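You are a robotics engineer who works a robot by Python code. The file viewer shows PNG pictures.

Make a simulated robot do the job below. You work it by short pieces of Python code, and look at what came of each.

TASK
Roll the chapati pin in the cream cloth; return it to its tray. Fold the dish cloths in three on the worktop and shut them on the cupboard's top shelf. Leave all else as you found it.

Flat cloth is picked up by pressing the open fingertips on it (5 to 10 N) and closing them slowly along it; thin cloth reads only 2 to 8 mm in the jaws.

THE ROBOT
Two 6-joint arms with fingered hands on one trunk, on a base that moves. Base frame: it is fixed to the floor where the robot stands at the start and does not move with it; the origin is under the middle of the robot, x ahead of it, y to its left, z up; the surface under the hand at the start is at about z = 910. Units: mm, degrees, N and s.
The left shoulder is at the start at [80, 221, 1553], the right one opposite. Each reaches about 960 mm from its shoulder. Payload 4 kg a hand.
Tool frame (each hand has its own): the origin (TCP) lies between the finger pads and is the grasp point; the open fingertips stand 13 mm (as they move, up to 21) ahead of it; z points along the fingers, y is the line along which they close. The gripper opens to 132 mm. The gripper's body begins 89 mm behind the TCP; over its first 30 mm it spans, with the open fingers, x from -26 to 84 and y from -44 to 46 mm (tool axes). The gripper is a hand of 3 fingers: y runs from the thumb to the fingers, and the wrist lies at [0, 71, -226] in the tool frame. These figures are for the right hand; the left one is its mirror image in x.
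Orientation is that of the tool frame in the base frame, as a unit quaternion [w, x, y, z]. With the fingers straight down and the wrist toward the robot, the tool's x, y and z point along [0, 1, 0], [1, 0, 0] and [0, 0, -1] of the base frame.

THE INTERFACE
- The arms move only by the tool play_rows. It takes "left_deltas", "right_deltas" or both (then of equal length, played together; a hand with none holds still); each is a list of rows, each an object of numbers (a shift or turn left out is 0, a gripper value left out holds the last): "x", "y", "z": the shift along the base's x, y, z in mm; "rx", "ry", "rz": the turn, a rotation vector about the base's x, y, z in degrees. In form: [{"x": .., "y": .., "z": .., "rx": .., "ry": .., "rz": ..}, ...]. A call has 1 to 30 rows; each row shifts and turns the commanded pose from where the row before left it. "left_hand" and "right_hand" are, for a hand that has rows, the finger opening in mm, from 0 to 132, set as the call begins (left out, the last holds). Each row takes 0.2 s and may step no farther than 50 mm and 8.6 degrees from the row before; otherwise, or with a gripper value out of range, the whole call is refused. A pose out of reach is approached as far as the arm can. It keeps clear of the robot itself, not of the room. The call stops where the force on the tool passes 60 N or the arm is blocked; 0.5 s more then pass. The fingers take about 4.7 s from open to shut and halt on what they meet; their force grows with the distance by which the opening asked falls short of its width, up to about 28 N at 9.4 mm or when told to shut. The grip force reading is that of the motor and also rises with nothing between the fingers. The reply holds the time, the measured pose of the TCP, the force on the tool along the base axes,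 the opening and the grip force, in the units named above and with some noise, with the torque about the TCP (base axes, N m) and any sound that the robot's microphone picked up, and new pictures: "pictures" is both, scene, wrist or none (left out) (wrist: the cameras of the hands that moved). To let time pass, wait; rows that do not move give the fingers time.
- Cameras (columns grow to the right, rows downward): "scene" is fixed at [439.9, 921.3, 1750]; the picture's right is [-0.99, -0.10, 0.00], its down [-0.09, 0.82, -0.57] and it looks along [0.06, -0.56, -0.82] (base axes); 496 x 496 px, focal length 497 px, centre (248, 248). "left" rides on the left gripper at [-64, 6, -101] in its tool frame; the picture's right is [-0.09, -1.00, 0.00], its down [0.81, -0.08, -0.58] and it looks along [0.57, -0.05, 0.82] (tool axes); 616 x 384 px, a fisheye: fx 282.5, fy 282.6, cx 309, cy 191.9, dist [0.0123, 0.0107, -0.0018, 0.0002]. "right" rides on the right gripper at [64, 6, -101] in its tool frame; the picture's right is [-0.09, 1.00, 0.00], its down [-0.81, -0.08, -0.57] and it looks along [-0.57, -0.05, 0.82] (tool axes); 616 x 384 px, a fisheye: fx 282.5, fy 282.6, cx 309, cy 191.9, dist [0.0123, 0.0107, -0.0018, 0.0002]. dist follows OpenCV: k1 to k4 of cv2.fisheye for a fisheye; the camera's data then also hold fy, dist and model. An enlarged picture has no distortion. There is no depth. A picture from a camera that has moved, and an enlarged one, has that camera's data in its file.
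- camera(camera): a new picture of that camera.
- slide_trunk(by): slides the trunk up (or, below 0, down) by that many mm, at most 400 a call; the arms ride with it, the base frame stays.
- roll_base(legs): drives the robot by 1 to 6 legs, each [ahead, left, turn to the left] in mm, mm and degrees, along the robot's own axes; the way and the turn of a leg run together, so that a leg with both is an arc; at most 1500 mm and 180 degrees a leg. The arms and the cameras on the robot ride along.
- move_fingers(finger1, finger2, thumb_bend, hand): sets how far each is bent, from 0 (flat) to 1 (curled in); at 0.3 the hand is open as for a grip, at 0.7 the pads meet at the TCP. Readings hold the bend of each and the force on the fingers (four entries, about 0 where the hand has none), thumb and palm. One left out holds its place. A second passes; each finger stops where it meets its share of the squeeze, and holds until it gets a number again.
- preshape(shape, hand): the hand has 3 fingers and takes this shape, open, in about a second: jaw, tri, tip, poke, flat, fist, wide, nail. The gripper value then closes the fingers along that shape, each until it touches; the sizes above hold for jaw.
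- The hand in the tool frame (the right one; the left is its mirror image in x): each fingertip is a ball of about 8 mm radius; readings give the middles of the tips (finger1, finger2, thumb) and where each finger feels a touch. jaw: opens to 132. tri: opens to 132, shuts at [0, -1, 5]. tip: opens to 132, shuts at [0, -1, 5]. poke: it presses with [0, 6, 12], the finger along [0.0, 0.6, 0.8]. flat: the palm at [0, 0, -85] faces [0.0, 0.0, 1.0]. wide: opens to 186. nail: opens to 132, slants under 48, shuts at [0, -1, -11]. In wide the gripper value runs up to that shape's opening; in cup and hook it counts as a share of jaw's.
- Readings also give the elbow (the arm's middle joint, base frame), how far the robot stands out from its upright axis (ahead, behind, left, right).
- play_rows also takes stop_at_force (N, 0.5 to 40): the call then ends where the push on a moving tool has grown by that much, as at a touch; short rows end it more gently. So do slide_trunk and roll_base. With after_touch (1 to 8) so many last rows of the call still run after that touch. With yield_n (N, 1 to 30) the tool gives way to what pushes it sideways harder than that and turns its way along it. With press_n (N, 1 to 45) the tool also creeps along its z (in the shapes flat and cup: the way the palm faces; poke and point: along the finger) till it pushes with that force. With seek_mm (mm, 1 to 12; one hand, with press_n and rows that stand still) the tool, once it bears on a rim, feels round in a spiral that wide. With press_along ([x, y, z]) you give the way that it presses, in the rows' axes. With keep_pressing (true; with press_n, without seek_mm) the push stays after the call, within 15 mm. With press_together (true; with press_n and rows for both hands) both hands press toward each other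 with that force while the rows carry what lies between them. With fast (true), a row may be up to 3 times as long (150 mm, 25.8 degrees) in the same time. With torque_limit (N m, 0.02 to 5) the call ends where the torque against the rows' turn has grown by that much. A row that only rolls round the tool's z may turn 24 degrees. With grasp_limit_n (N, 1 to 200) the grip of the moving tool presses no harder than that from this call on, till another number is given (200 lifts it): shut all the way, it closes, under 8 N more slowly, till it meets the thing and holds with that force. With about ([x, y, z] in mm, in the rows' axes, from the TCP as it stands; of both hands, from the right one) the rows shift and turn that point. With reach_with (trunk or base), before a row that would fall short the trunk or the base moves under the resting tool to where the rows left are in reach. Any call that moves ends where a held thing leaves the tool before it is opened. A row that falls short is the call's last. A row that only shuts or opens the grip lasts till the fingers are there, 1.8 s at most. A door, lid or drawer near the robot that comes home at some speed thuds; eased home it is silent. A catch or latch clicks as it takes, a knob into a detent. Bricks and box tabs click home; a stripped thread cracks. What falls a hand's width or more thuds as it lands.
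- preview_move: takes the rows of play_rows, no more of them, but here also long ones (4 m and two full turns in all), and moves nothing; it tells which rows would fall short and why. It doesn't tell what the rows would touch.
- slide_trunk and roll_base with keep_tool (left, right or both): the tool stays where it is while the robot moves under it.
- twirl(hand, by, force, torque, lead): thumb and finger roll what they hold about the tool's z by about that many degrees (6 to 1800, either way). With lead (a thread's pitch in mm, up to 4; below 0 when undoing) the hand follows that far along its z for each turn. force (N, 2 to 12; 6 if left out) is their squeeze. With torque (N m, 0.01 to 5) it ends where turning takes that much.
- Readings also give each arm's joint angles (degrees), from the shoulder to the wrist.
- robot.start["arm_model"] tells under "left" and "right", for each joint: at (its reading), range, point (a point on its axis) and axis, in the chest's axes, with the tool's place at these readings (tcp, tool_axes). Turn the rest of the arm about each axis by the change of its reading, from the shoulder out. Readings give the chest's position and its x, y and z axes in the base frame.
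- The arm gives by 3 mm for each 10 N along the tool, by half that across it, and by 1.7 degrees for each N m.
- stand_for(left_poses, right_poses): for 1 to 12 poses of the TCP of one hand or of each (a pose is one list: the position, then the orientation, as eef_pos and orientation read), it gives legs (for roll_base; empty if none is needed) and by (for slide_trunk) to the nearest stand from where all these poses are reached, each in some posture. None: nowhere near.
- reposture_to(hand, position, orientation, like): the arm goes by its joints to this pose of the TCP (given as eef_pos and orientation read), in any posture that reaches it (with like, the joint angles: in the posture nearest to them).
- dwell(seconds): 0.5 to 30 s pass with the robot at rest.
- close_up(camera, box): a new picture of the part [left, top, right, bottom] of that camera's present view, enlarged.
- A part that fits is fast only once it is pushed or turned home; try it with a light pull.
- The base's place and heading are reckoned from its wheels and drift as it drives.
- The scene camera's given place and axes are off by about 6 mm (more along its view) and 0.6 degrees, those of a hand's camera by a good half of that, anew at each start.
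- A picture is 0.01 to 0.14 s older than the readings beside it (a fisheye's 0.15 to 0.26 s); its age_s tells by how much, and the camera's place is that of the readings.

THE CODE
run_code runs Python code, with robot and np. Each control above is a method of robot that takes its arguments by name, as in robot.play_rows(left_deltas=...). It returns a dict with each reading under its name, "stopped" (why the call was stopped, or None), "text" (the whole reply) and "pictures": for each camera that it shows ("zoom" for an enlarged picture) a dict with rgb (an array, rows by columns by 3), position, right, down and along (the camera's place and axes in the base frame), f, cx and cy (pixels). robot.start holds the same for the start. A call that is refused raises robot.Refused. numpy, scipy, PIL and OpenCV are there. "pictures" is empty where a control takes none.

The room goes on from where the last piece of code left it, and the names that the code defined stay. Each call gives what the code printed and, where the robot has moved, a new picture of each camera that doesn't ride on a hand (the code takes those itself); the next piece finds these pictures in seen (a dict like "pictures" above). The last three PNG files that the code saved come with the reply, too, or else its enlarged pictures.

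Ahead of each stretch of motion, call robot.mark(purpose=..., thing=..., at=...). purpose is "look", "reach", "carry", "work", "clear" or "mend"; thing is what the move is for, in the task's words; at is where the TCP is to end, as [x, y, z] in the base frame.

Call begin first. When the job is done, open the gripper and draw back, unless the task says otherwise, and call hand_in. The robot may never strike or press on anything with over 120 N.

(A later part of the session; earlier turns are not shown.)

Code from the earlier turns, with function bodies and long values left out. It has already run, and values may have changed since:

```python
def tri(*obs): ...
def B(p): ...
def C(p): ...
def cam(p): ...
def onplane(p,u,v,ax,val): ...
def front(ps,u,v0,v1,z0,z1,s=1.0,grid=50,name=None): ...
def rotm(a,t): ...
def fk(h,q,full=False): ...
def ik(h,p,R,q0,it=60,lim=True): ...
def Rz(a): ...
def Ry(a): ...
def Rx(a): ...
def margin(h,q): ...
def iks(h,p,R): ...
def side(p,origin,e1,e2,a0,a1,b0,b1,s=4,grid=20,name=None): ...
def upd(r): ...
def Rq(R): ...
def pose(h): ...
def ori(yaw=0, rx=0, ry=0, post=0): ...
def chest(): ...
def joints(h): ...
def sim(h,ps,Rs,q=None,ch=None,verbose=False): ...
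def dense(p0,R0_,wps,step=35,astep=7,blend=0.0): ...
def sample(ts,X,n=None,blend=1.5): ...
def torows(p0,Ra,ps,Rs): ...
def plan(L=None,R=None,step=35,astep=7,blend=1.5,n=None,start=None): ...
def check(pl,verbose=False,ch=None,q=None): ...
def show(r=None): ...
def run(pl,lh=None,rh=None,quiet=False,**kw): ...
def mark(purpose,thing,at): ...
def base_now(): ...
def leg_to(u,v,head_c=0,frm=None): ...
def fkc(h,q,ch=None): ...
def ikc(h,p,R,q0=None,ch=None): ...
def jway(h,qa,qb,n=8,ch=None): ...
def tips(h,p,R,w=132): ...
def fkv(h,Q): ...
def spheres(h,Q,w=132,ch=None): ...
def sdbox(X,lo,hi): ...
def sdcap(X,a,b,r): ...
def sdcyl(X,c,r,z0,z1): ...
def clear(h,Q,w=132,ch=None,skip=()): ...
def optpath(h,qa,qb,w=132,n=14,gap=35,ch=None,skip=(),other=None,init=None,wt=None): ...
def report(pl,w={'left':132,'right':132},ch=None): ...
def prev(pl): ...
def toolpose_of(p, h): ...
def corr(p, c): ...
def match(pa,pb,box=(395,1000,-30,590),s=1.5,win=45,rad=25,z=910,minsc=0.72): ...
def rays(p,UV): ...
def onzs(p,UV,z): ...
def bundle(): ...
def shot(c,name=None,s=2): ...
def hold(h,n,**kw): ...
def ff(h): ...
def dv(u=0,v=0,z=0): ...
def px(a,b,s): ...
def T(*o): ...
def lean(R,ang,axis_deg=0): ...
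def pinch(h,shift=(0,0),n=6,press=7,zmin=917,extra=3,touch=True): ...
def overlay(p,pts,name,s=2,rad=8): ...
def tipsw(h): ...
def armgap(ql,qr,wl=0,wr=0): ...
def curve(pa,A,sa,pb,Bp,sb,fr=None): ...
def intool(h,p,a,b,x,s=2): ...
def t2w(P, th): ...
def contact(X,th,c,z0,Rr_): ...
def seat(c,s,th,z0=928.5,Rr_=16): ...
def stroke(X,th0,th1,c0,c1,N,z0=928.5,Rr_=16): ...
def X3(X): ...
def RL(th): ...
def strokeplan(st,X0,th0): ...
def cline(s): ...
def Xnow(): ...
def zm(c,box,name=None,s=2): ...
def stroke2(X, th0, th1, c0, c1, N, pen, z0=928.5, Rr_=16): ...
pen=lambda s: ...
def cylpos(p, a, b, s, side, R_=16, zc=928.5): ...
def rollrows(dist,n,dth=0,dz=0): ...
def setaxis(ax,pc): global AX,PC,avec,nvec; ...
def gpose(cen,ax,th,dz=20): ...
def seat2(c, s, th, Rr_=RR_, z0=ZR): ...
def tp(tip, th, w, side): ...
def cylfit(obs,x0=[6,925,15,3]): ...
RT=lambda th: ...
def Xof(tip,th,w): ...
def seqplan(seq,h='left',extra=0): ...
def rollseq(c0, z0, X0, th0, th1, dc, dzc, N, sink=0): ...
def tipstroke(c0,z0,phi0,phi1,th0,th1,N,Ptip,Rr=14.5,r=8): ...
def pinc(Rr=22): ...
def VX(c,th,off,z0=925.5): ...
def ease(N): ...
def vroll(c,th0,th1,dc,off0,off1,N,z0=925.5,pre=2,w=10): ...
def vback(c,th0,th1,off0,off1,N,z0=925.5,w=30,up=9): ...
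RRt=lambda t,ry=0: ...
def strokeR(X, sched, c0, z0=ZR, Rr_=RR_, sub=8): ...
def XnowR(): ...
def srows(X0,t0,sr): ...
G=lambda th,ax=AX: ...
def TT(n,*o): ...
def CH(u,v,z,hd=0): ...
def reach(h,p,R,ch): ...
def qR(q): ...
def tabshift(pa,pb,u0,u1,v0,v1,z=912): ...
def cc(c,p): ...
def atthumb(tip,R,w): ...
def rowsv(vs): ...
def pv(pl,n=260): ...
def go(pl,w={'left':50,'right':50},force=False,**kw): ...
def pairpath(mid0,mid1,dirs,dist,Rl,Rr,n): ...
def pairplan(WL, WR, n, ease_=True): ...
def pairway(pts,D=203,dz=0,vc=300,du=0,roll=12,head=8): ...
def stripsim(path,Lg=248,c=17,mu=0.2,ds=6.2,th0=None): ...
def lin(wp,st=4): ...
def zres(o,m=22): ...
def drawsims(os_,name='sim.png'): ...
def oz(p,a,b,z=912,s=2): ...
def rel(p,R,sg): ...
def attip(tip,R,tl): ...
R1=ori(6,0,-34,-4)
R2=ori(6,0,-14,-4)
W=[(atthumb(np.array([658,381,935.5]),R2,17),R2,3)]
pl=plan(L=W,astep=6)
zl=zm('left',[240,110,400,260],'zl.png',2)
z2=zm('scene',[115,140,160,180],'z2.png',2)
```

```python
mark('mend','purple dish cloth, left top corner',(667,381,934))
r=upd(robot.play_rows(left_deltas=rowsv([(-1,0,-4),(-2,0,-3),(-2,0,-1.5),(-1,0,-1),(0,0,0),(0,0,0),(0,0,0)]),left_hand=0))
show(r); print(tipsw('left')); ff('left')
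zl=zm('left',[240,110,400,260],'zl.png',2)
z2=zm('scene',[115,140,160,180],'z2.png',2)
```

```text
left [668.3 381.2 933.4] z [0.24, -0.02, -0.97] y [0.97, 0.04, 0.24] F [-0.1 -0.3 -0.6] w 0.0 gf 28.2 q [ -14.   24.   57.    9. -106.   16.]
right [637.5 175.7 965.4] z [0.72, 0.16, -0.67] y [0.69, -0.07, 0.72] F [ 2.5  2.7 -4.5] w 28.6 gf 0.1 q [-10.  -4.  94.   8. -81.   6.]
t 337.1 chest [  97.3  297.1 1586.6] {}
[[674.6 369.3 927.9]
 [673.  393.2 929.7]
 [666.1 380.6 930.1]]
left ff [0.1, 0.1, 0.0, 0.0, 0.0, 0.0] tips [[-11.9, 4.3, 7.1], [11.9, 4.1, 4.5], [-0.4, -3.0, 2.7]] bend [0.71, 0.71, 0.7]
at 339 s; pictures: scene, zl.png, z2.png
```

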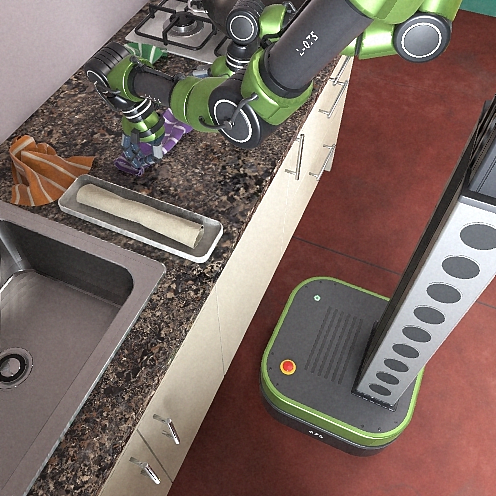

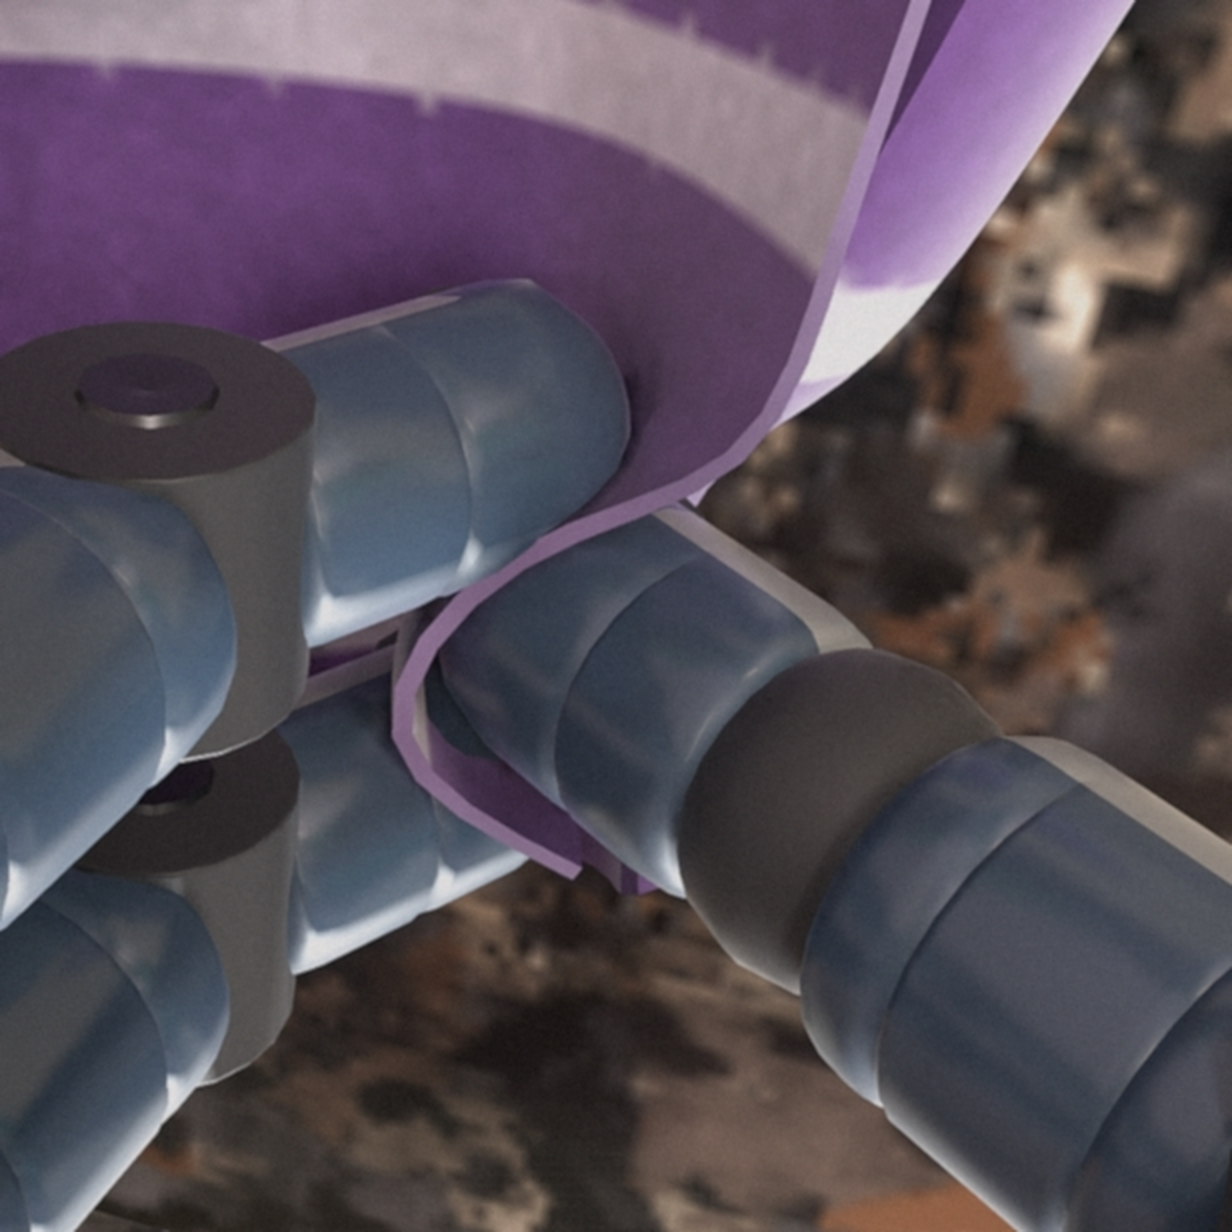

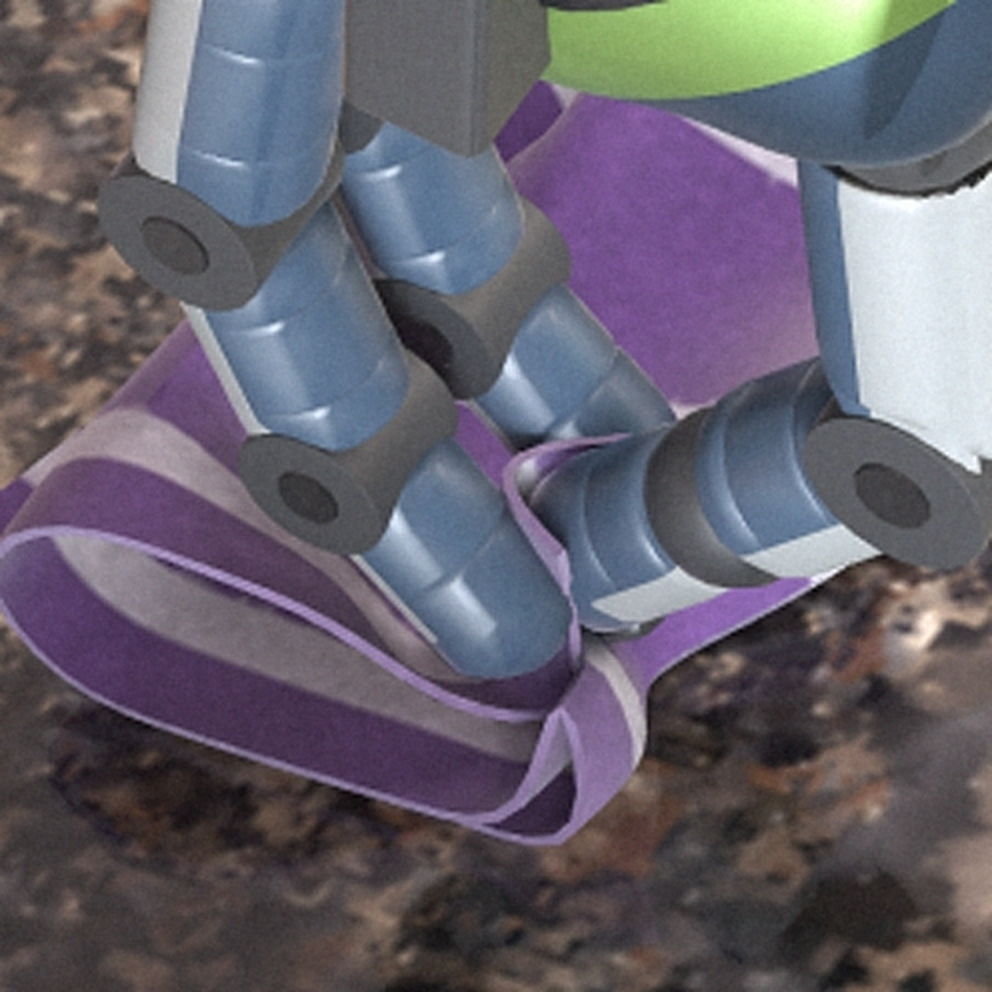

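```python
Rl=ori(12,0,-46,-8)
pl=plan(L=[(np.array([676,383,952]),ori(8,0,-25,-5),8),(np.array([690,388,985]),Rl,10)])
mark('mend','purple dish cloth, left top corner',(690,388,985))
r=go(pl,w={'left':0,'right':30})
l2=shot('left','l2.png',2); r2=shot('right','r2.png',2)
z2=zm('scene',[85,70,215,200],'z2.png',2)
```

```text
left rows 8 maxerr 0.2 margin [ 93.  72.  55. 155.  10. 155.] qend [-13.   6.  86.   7. -85.  14.] dq 5 minelbow z 1218 minwrist z 1172
left {'counter': 10, 'wall': 268, 'wok': 287, 'wokh': 533, 'wokl': 340, 'hob': 349, 'tray': 58}
arm-arm 87 (np.int64(4), np.int64(6), np.int64(6))
left [689.9 388.3 984.8] z [0.71, -0.1, -0.7] y [0.7, 0.11, 0.7] F [-0.3 -1.7 -2.3] w 0.0 gf 28.1 q [-14.   5.  87.   7. -85.  14.]
right [637.6 175.8 965.3] z [0.72, 0.16, -0.67] y [0.69, -0.07, 0.72] F [ 2.   2.3 -4.5] w 28.6 gf 0.0 q [-10.  -4.  94.   8. -81.   6.]
t 341.9 chest [  96.9  297.3 1586.6] {}
at 345 s; pictures: scene, l2.png, r2.png, z2.png
```

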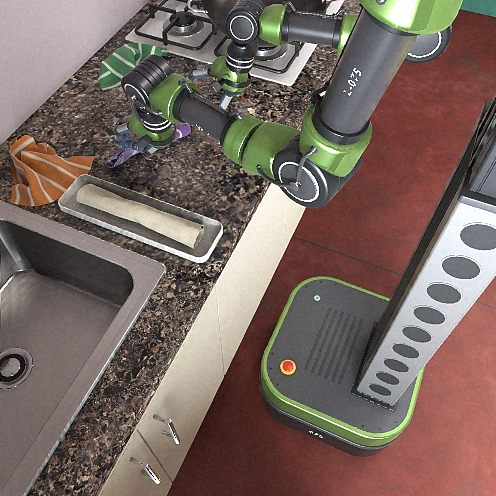

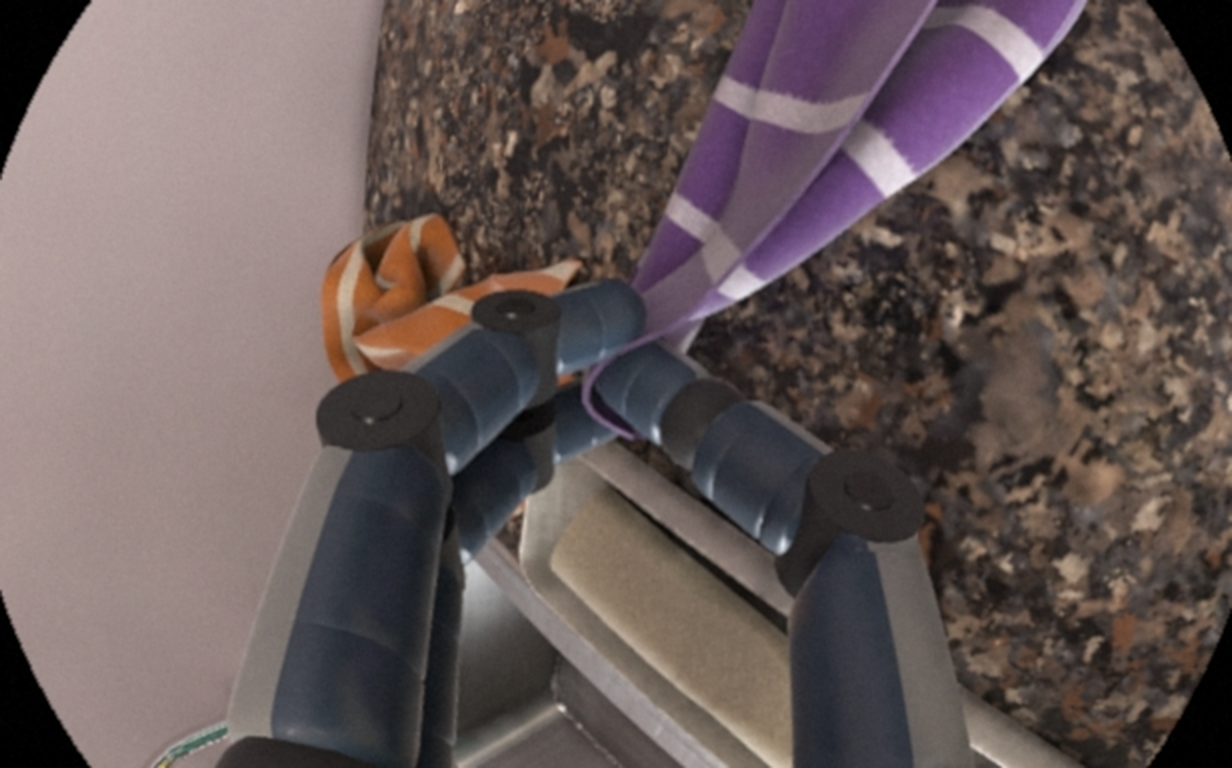

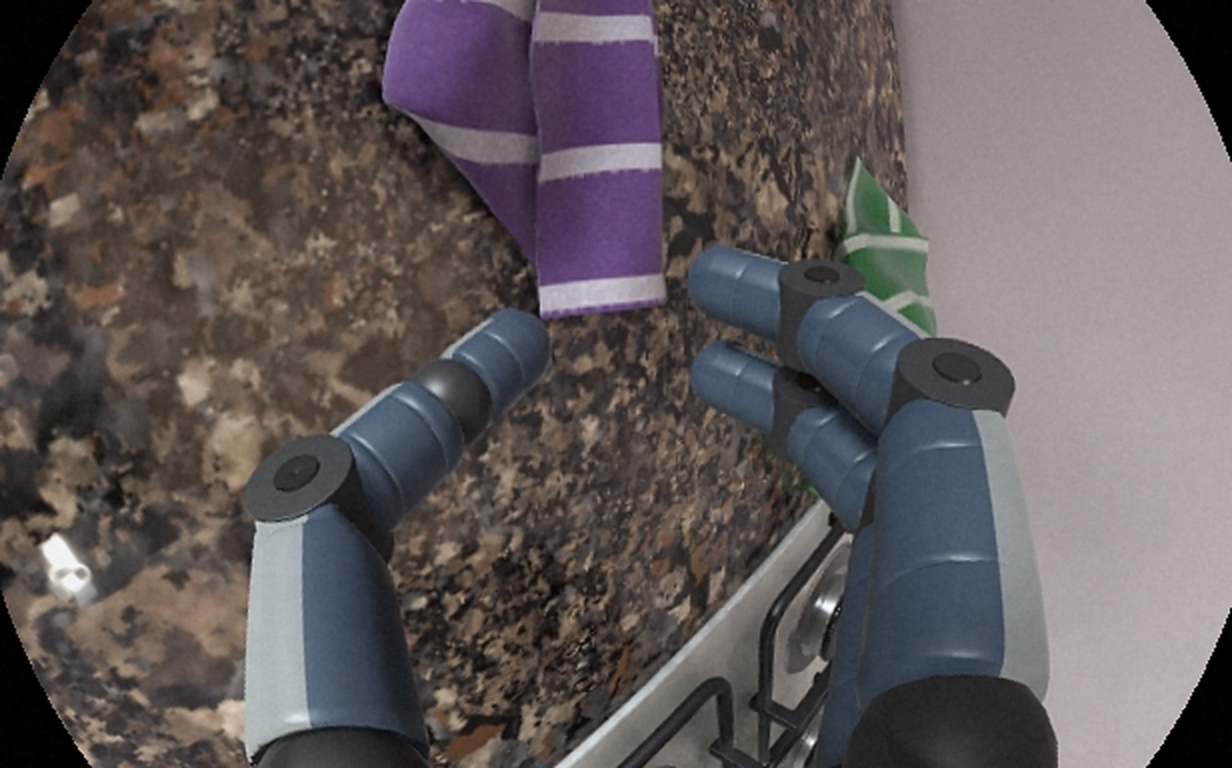

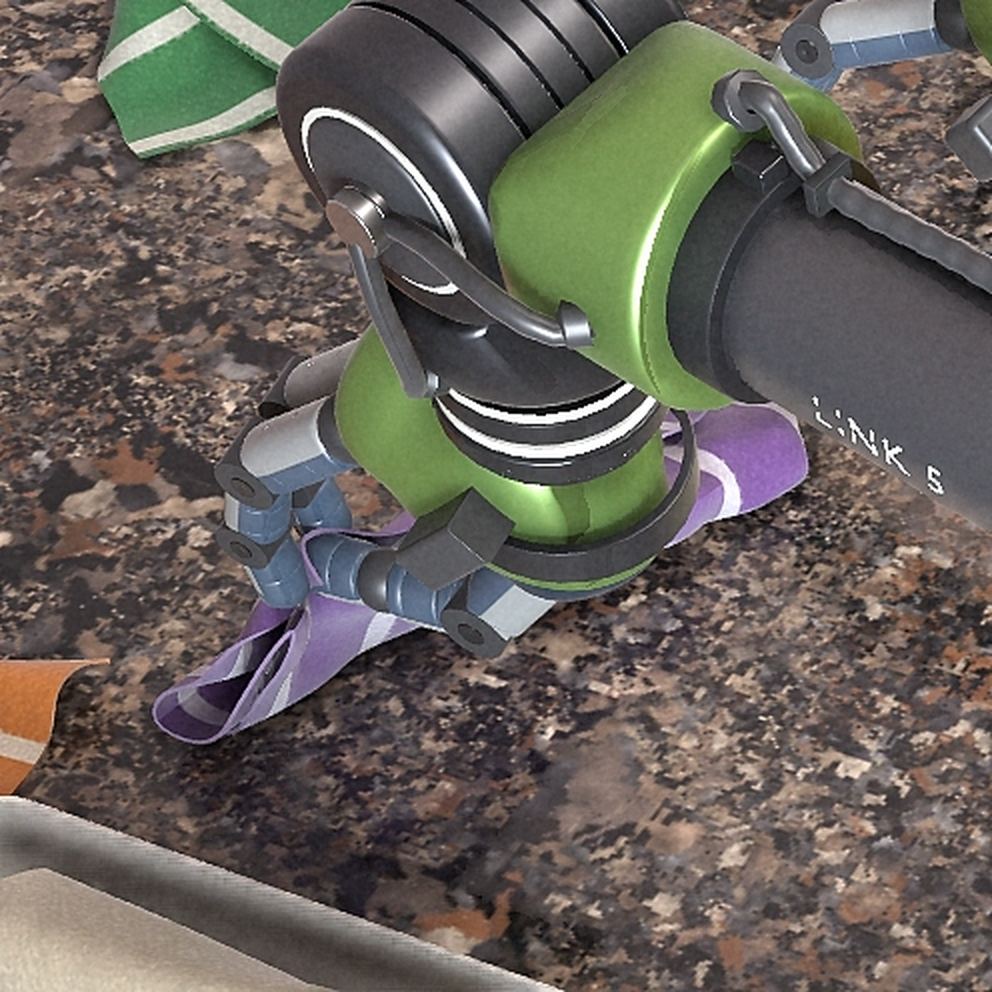

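```python
z2=zm('scene',[100,130,150,175],'z2.png',2)
zl=zm('left',[270,110,400,240],'zl.png',2)
ff('left')
```

```text
left ff [0.0, 0.1, 0.0, 0.0, 0.1, 0.1] tips [[-12.1, 4.3, 4.2], [11.9, 4.1, 4.5], [-0.4, -3.0, 2.7]] bend [0.71, 0.71, 0.7]
at 348 s; pictures: z2.png, zl.png
```

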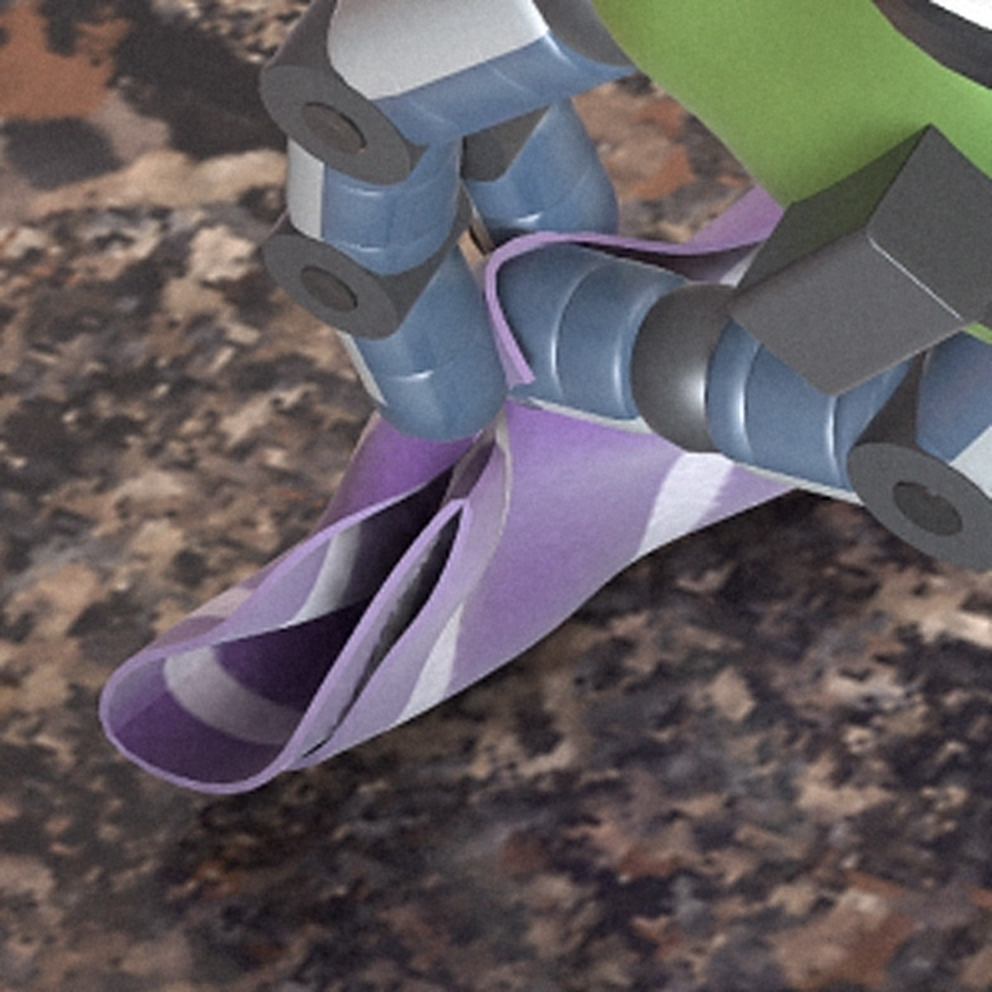

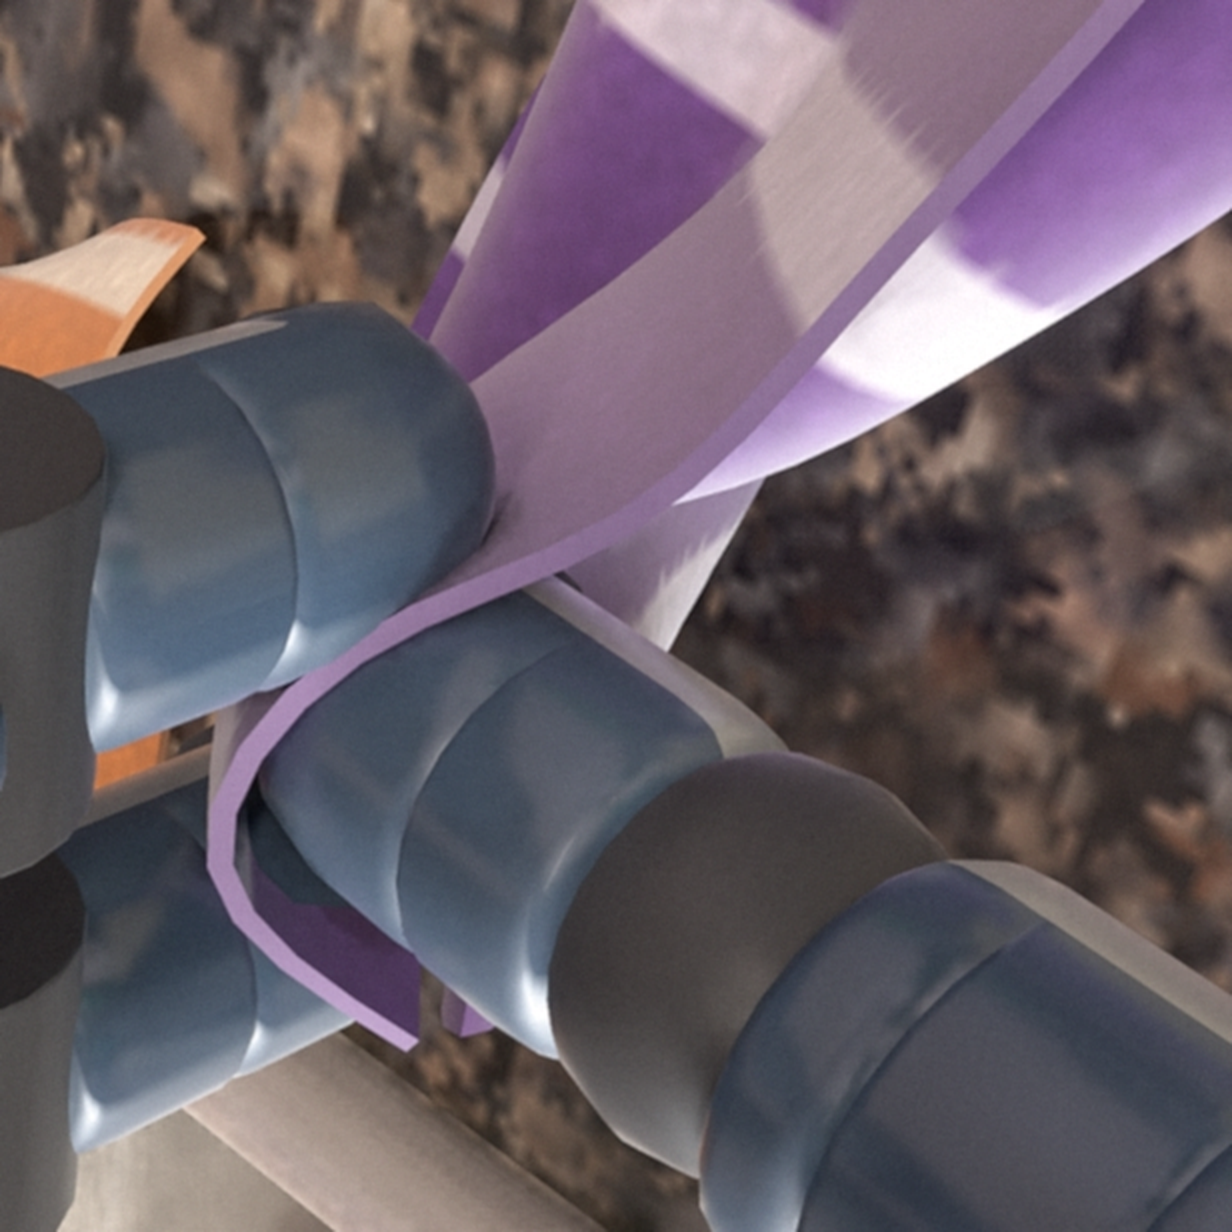

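```python
Rl=ori(12,0,-58,-8)
th=np.array([668,384,940.]); tl=np.array([-0.4,-3,2.7])
p0=attip(th,Rl,tl)
pl=plan(L=[(p0,Rl,10)])
mark('mend','purple dish cloth, left top corner',p0)
r=go(pl,w={'left':0,'right':30})
p1=atthumb(th+[1,0,1],Rl,8); d=(p1-pose('left')[0])
print(d)
r=upd(robot.play_rows(left_deltas=rowsv([d*0.5,d*0.5,(0,0,0)]),left_hand=8))
show(r); print(tipsw('left'))
z2=zm('scene',[110,135,160,180],'z2.png',2)
zl=zm('left',[250,110,400,250],'zl.png',2)
```

```text
left rows 7 maxerr 0.1 margin [ 92.  64.  61. 157.  31. 158.] qend [-15.  -2.  83.   6. -62.  14.] dq 4 minelbow z 1211 minwrist z 1122
left {'counter': 16, 'wall': 311, 'wok': 300, 'wokh': 529, 'wokl': 366, 'hob': 361, 'tray': 48}
arm-arm 77 (np.int64(4), np.int64(6), np.int64(6))
left [668.1 384.8 944. ] z [0.84, -0.12, -0.53] y [0.54, 0.13, 0.83] F [ 0.5 -2.2 -2.7] w 0.0 gf 28.3 q [-16.  -2.  84.   6. -62.  14.]
right [637.5 175.8 965.4] z [0.72, 0.16, -0.67] y [0.69, -0.07, 0.72] F [ 2.5  2.7 -4. ] w 28.6 gf 0.1 q [-10.  -4.  94.   8. -81.   6.]
t 349.4 chest [  96.3  297.3 1586.6] {}
[4.7 1.4 9.9]
left [672.4 386.  953.6] z [0.84, -0.12, -0.53] y [0.54, 0.13, 0.83] F [ 0.2 -1.9 -2.7] w 9.9 gf 0.1 q [-16.  -2.  86.   6. -64.  14.]
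right [637.5 175.8 965.3] z [0.72, 0.16, -0.67] y [0.69, -0.07, 0.72] F [ 2.3  2.6 -4.6] w 28.6 gf 0.1 q [-10.  -4.  94.   8. -81.   6.]
t 350.9 chest [  96.6  297.3 1586.6] {}
[[682.6 375.  962.9]
 [683.7 399.3 959.4]
 [668.7 383.7 939.8]]
at 351 s; pictures: scene, z2.png, zl.png
```

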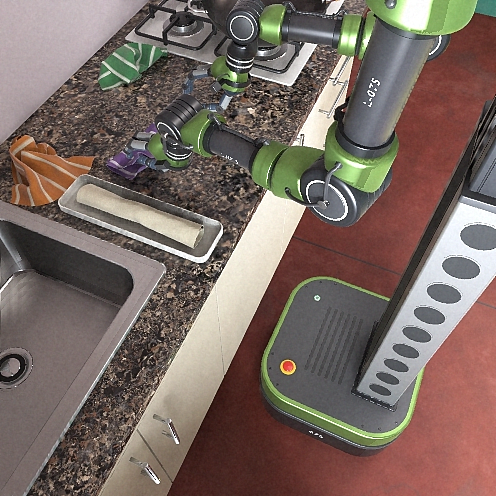

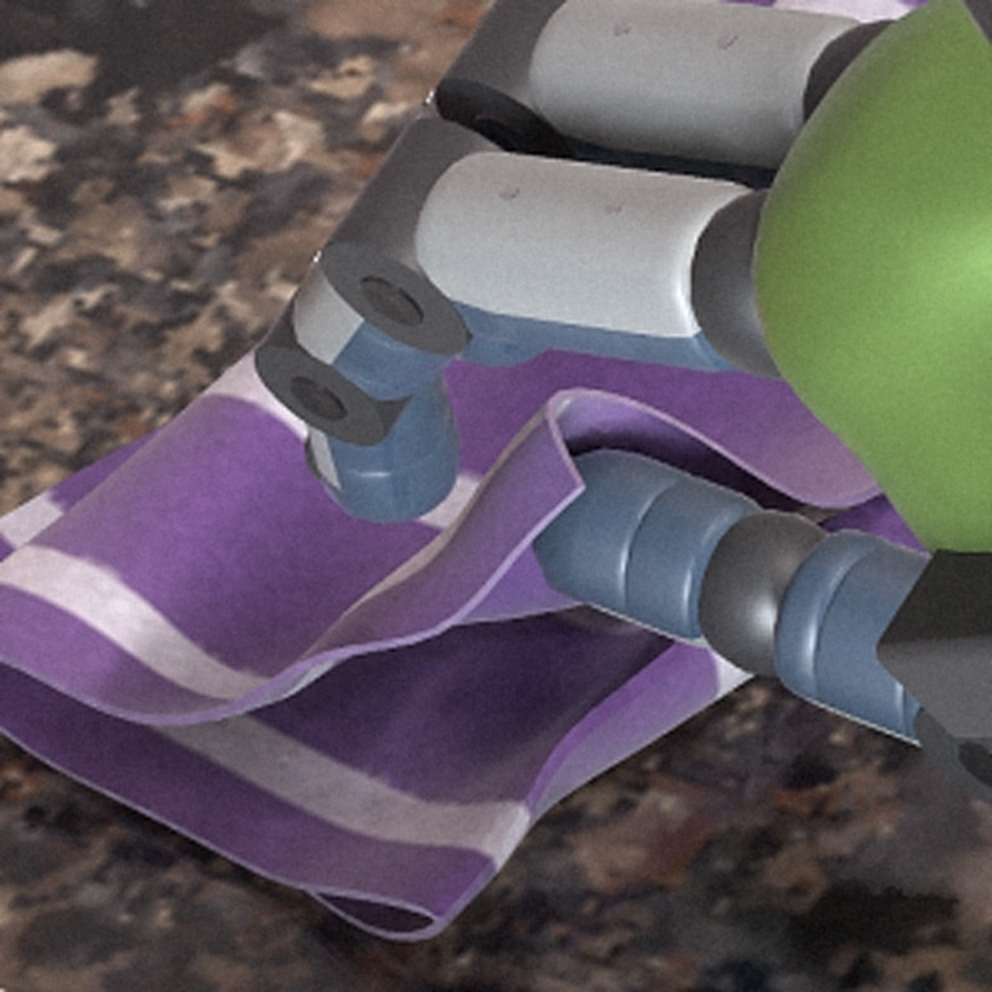

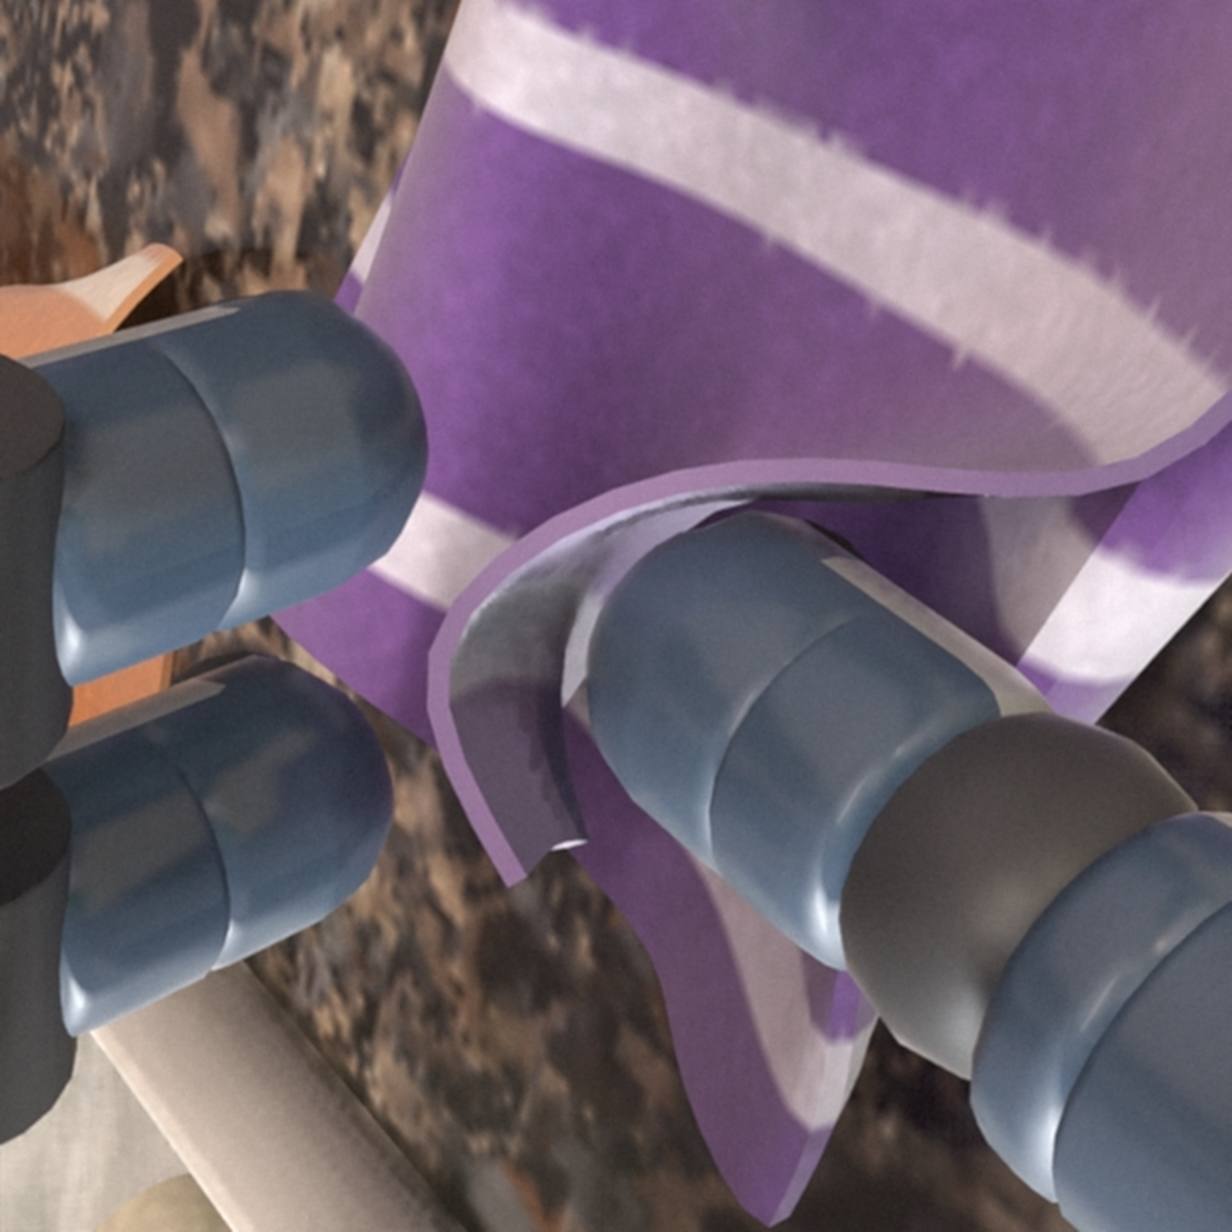

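```python
mark('mend','purple dish cloth, left top corner',(671,385,944))
r=upd(robot.play_rows(left_deltas=rowsv([(0,-0.5,-5),(0,-0.5,-4),(0,0,0),(0,0,0),(0,0,0)]),left_hand=0))
print(pose('left')[0],tipsw('left'))
Rl=ori(12,0,-52,-8)
pl=plan(L=[(np.array([680,390,992]),Rl,12)])
r=go(pl,w={'left':0,'right':30})
l2=shot('left','l2.png',2); r2=shot('right','r2.png',2)
z2=zm('scene',[85,70,215,200],'z2.png',2)
```

```text
[672.  384.8 944.7] [[676.7 372.5 946.2]
 [677.5 395.5 942.2]
 [671.6 383.6 938.4]]
left rows 6 maxerr 0.0 margin [ 92.  65.  56. 157.  37. 158.] qend [-14.   1.  91.   7. -78.  14.] dq 4 minelbow z 1211 minwrist z 1127
left {'counter': 20, 'wall': 319, 'wok': 300, 'wokh': 530, 'wokl': 375, 'hob': 361, 'tray': 52}
arm-arm 77 (np.int64(1), np.int64(6), np.int64(6))
left [680.3 390.9 991.9] z [0.78, -0.11, -0.61] y [0.62, 0.12, 0.77] F [-0.  -1.6 -2.8] w 0.0 gf 27.8 q [-14.   0.  92.   6. -78.  14.]
right [637.5 175.8 965.3] z [0.72, 0.16, -0.67] y [0.69, -0.07, 0.72] F [ 2.9  2.1 -4.3] w 28.6 gf 0.0 q [-10.  -4.  94.   8. -81.   6.]
t 354.2 chest [  96.7  297.3 1586.6] {}
at 354 s; pictures: scene, l2.png, r2.png, z2.png
```

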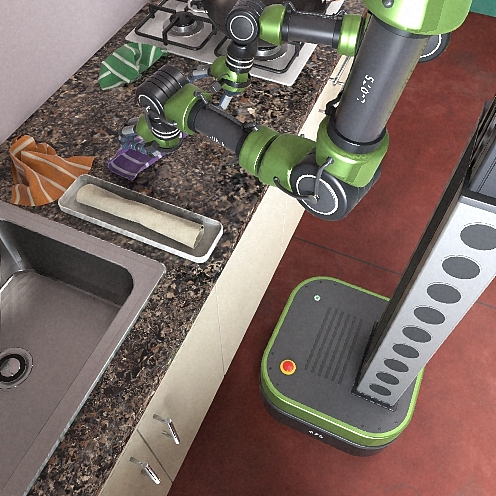

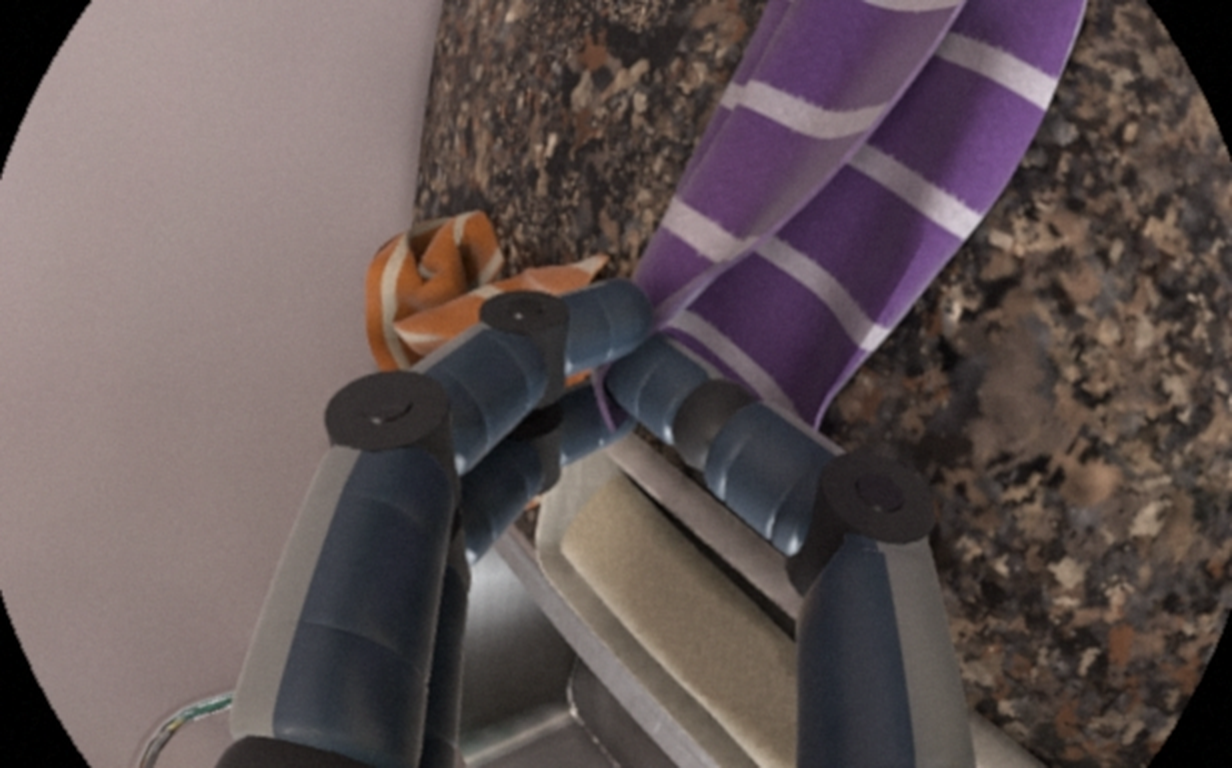

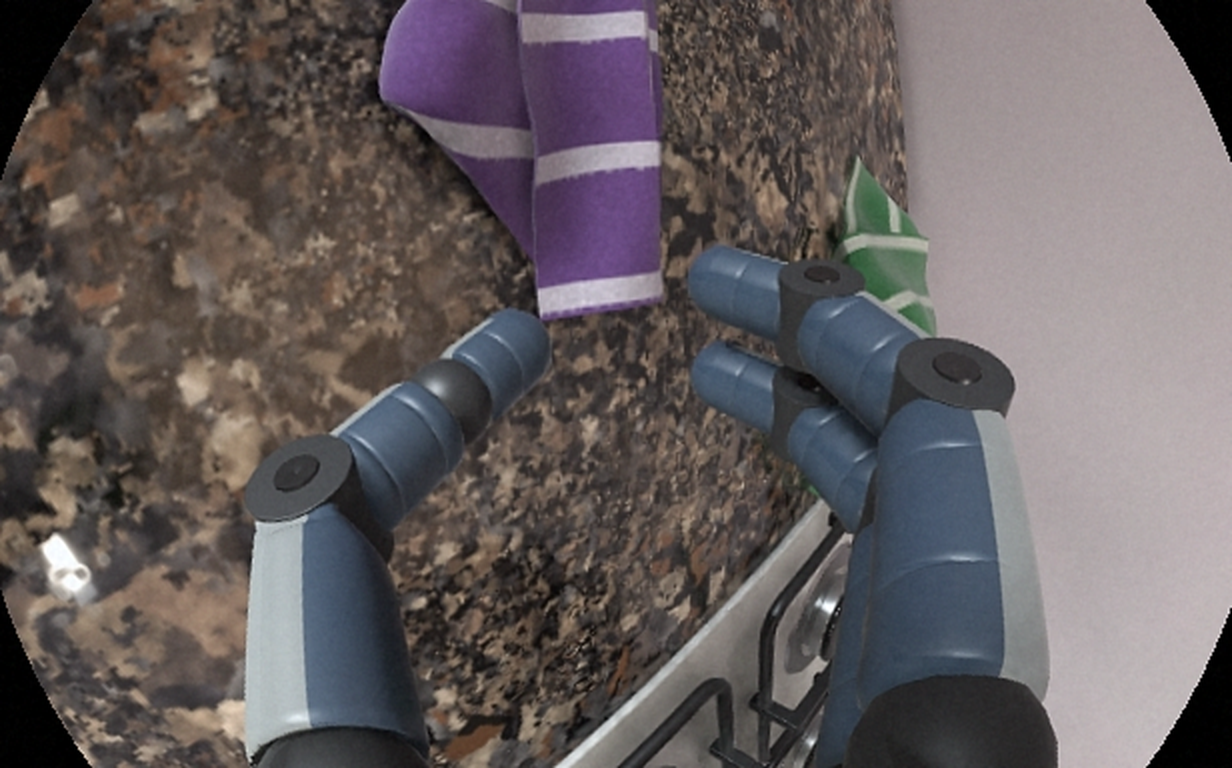

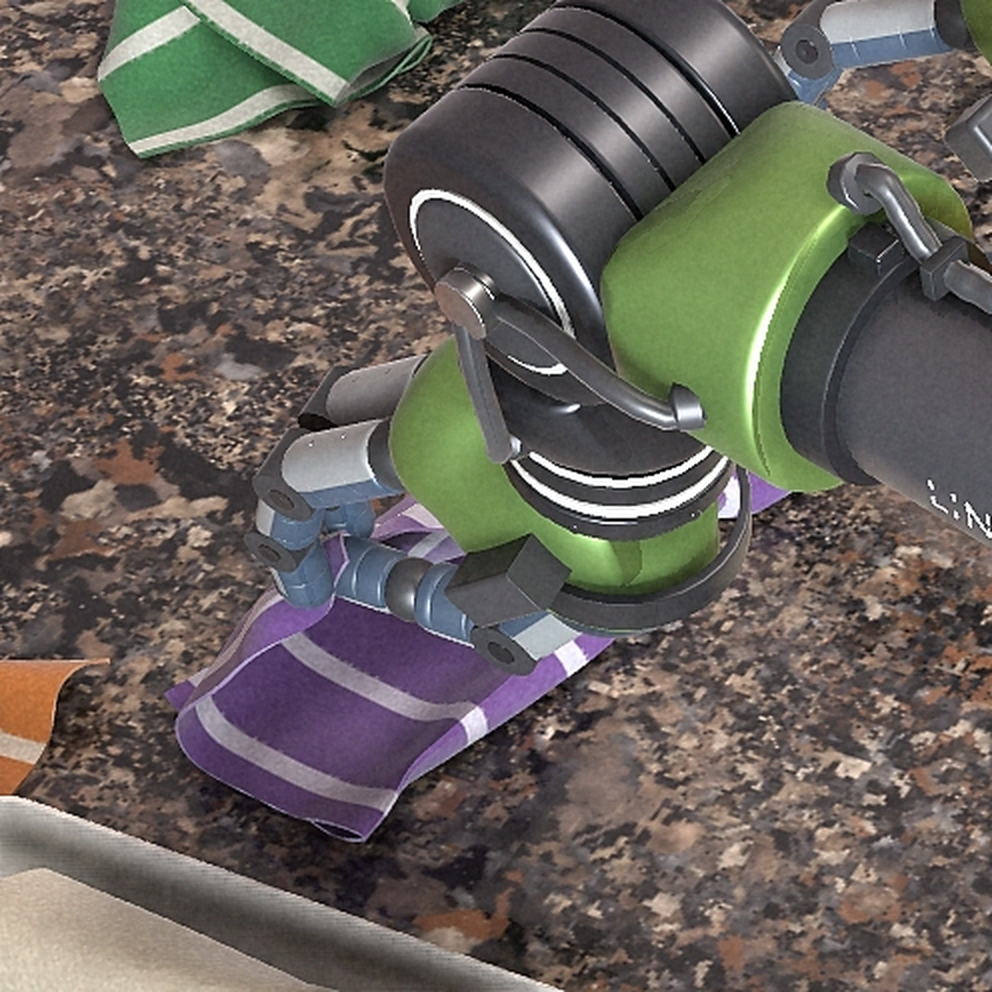

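```python
r2_a=r2
Rl=ori(12,0,-54,-12)
Rr=ori(-12,0,-45,22)
pr=atthumb(np.array([628,238,945]),Rr,30)
pl=plan(L=[(np.array([676,378,1030]),Rl,10)],R=[(pr,Rr,14)])
mark('mend','purple dish cloth, right top corner',pr)
r=go(pl,w={'left':0,'right':30})
l2=shot('left','l2.png',2); r2=shot('right','r2.png',2)
z2=zm('scene',[85,70,215,200],'z2.png',2)
```

```text
left rows 6 maxerr 0.1 margin [ 93.  66.  49. 157.  32. 159.] qend [-14.  -0.  98.   7. -83.  11.] dq 2 minelbow z 1212 minwrist z 1187
right rows 6 maxerr 0.2 margin [ 91.  63.  54. 156.  30. 166.] qend [-16.   1.  88.   8. -85.   3.] dq 1 minelbow z 1210 minwrist z 1169
left {'counter': 67, 'wall': 319, 'wok': 302, 'wokh': 531, 'wokl': 375, 'hob': 376, 'tray': 76}
right {'counter': 26, 'wall': 343, 'wok': 102, 'wokh': 291, 'wokl': 214, 'hob': 173, 'tray': 200}
arm-arm 42 (np.int64(5), np.int64(6), np.int64(6))
left [ 675.8  377.9 1030.1] z [0.79, -0.17, -0.59] y [0.61, 0.08, 0.79] F [ 0.1 -1.6 -2.6] w 0.0 gf 28.4 q [-15.  -1.  99.   7. -83.  11.]
right [642.3 238.6 963.9] z [0.66, 0.26, -0.71] y [0.72, 0.06, 0.69] F [ 2.1  1.7 -3.9] w 28.6 gf 0.1 q [-16.   1.  89.   8. -85.   3.]
t 355.9 chest [  96.8  297.6 1586.6] {}
at 356 s; pictures: scene, l2.png, r2.png, z2.png
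```

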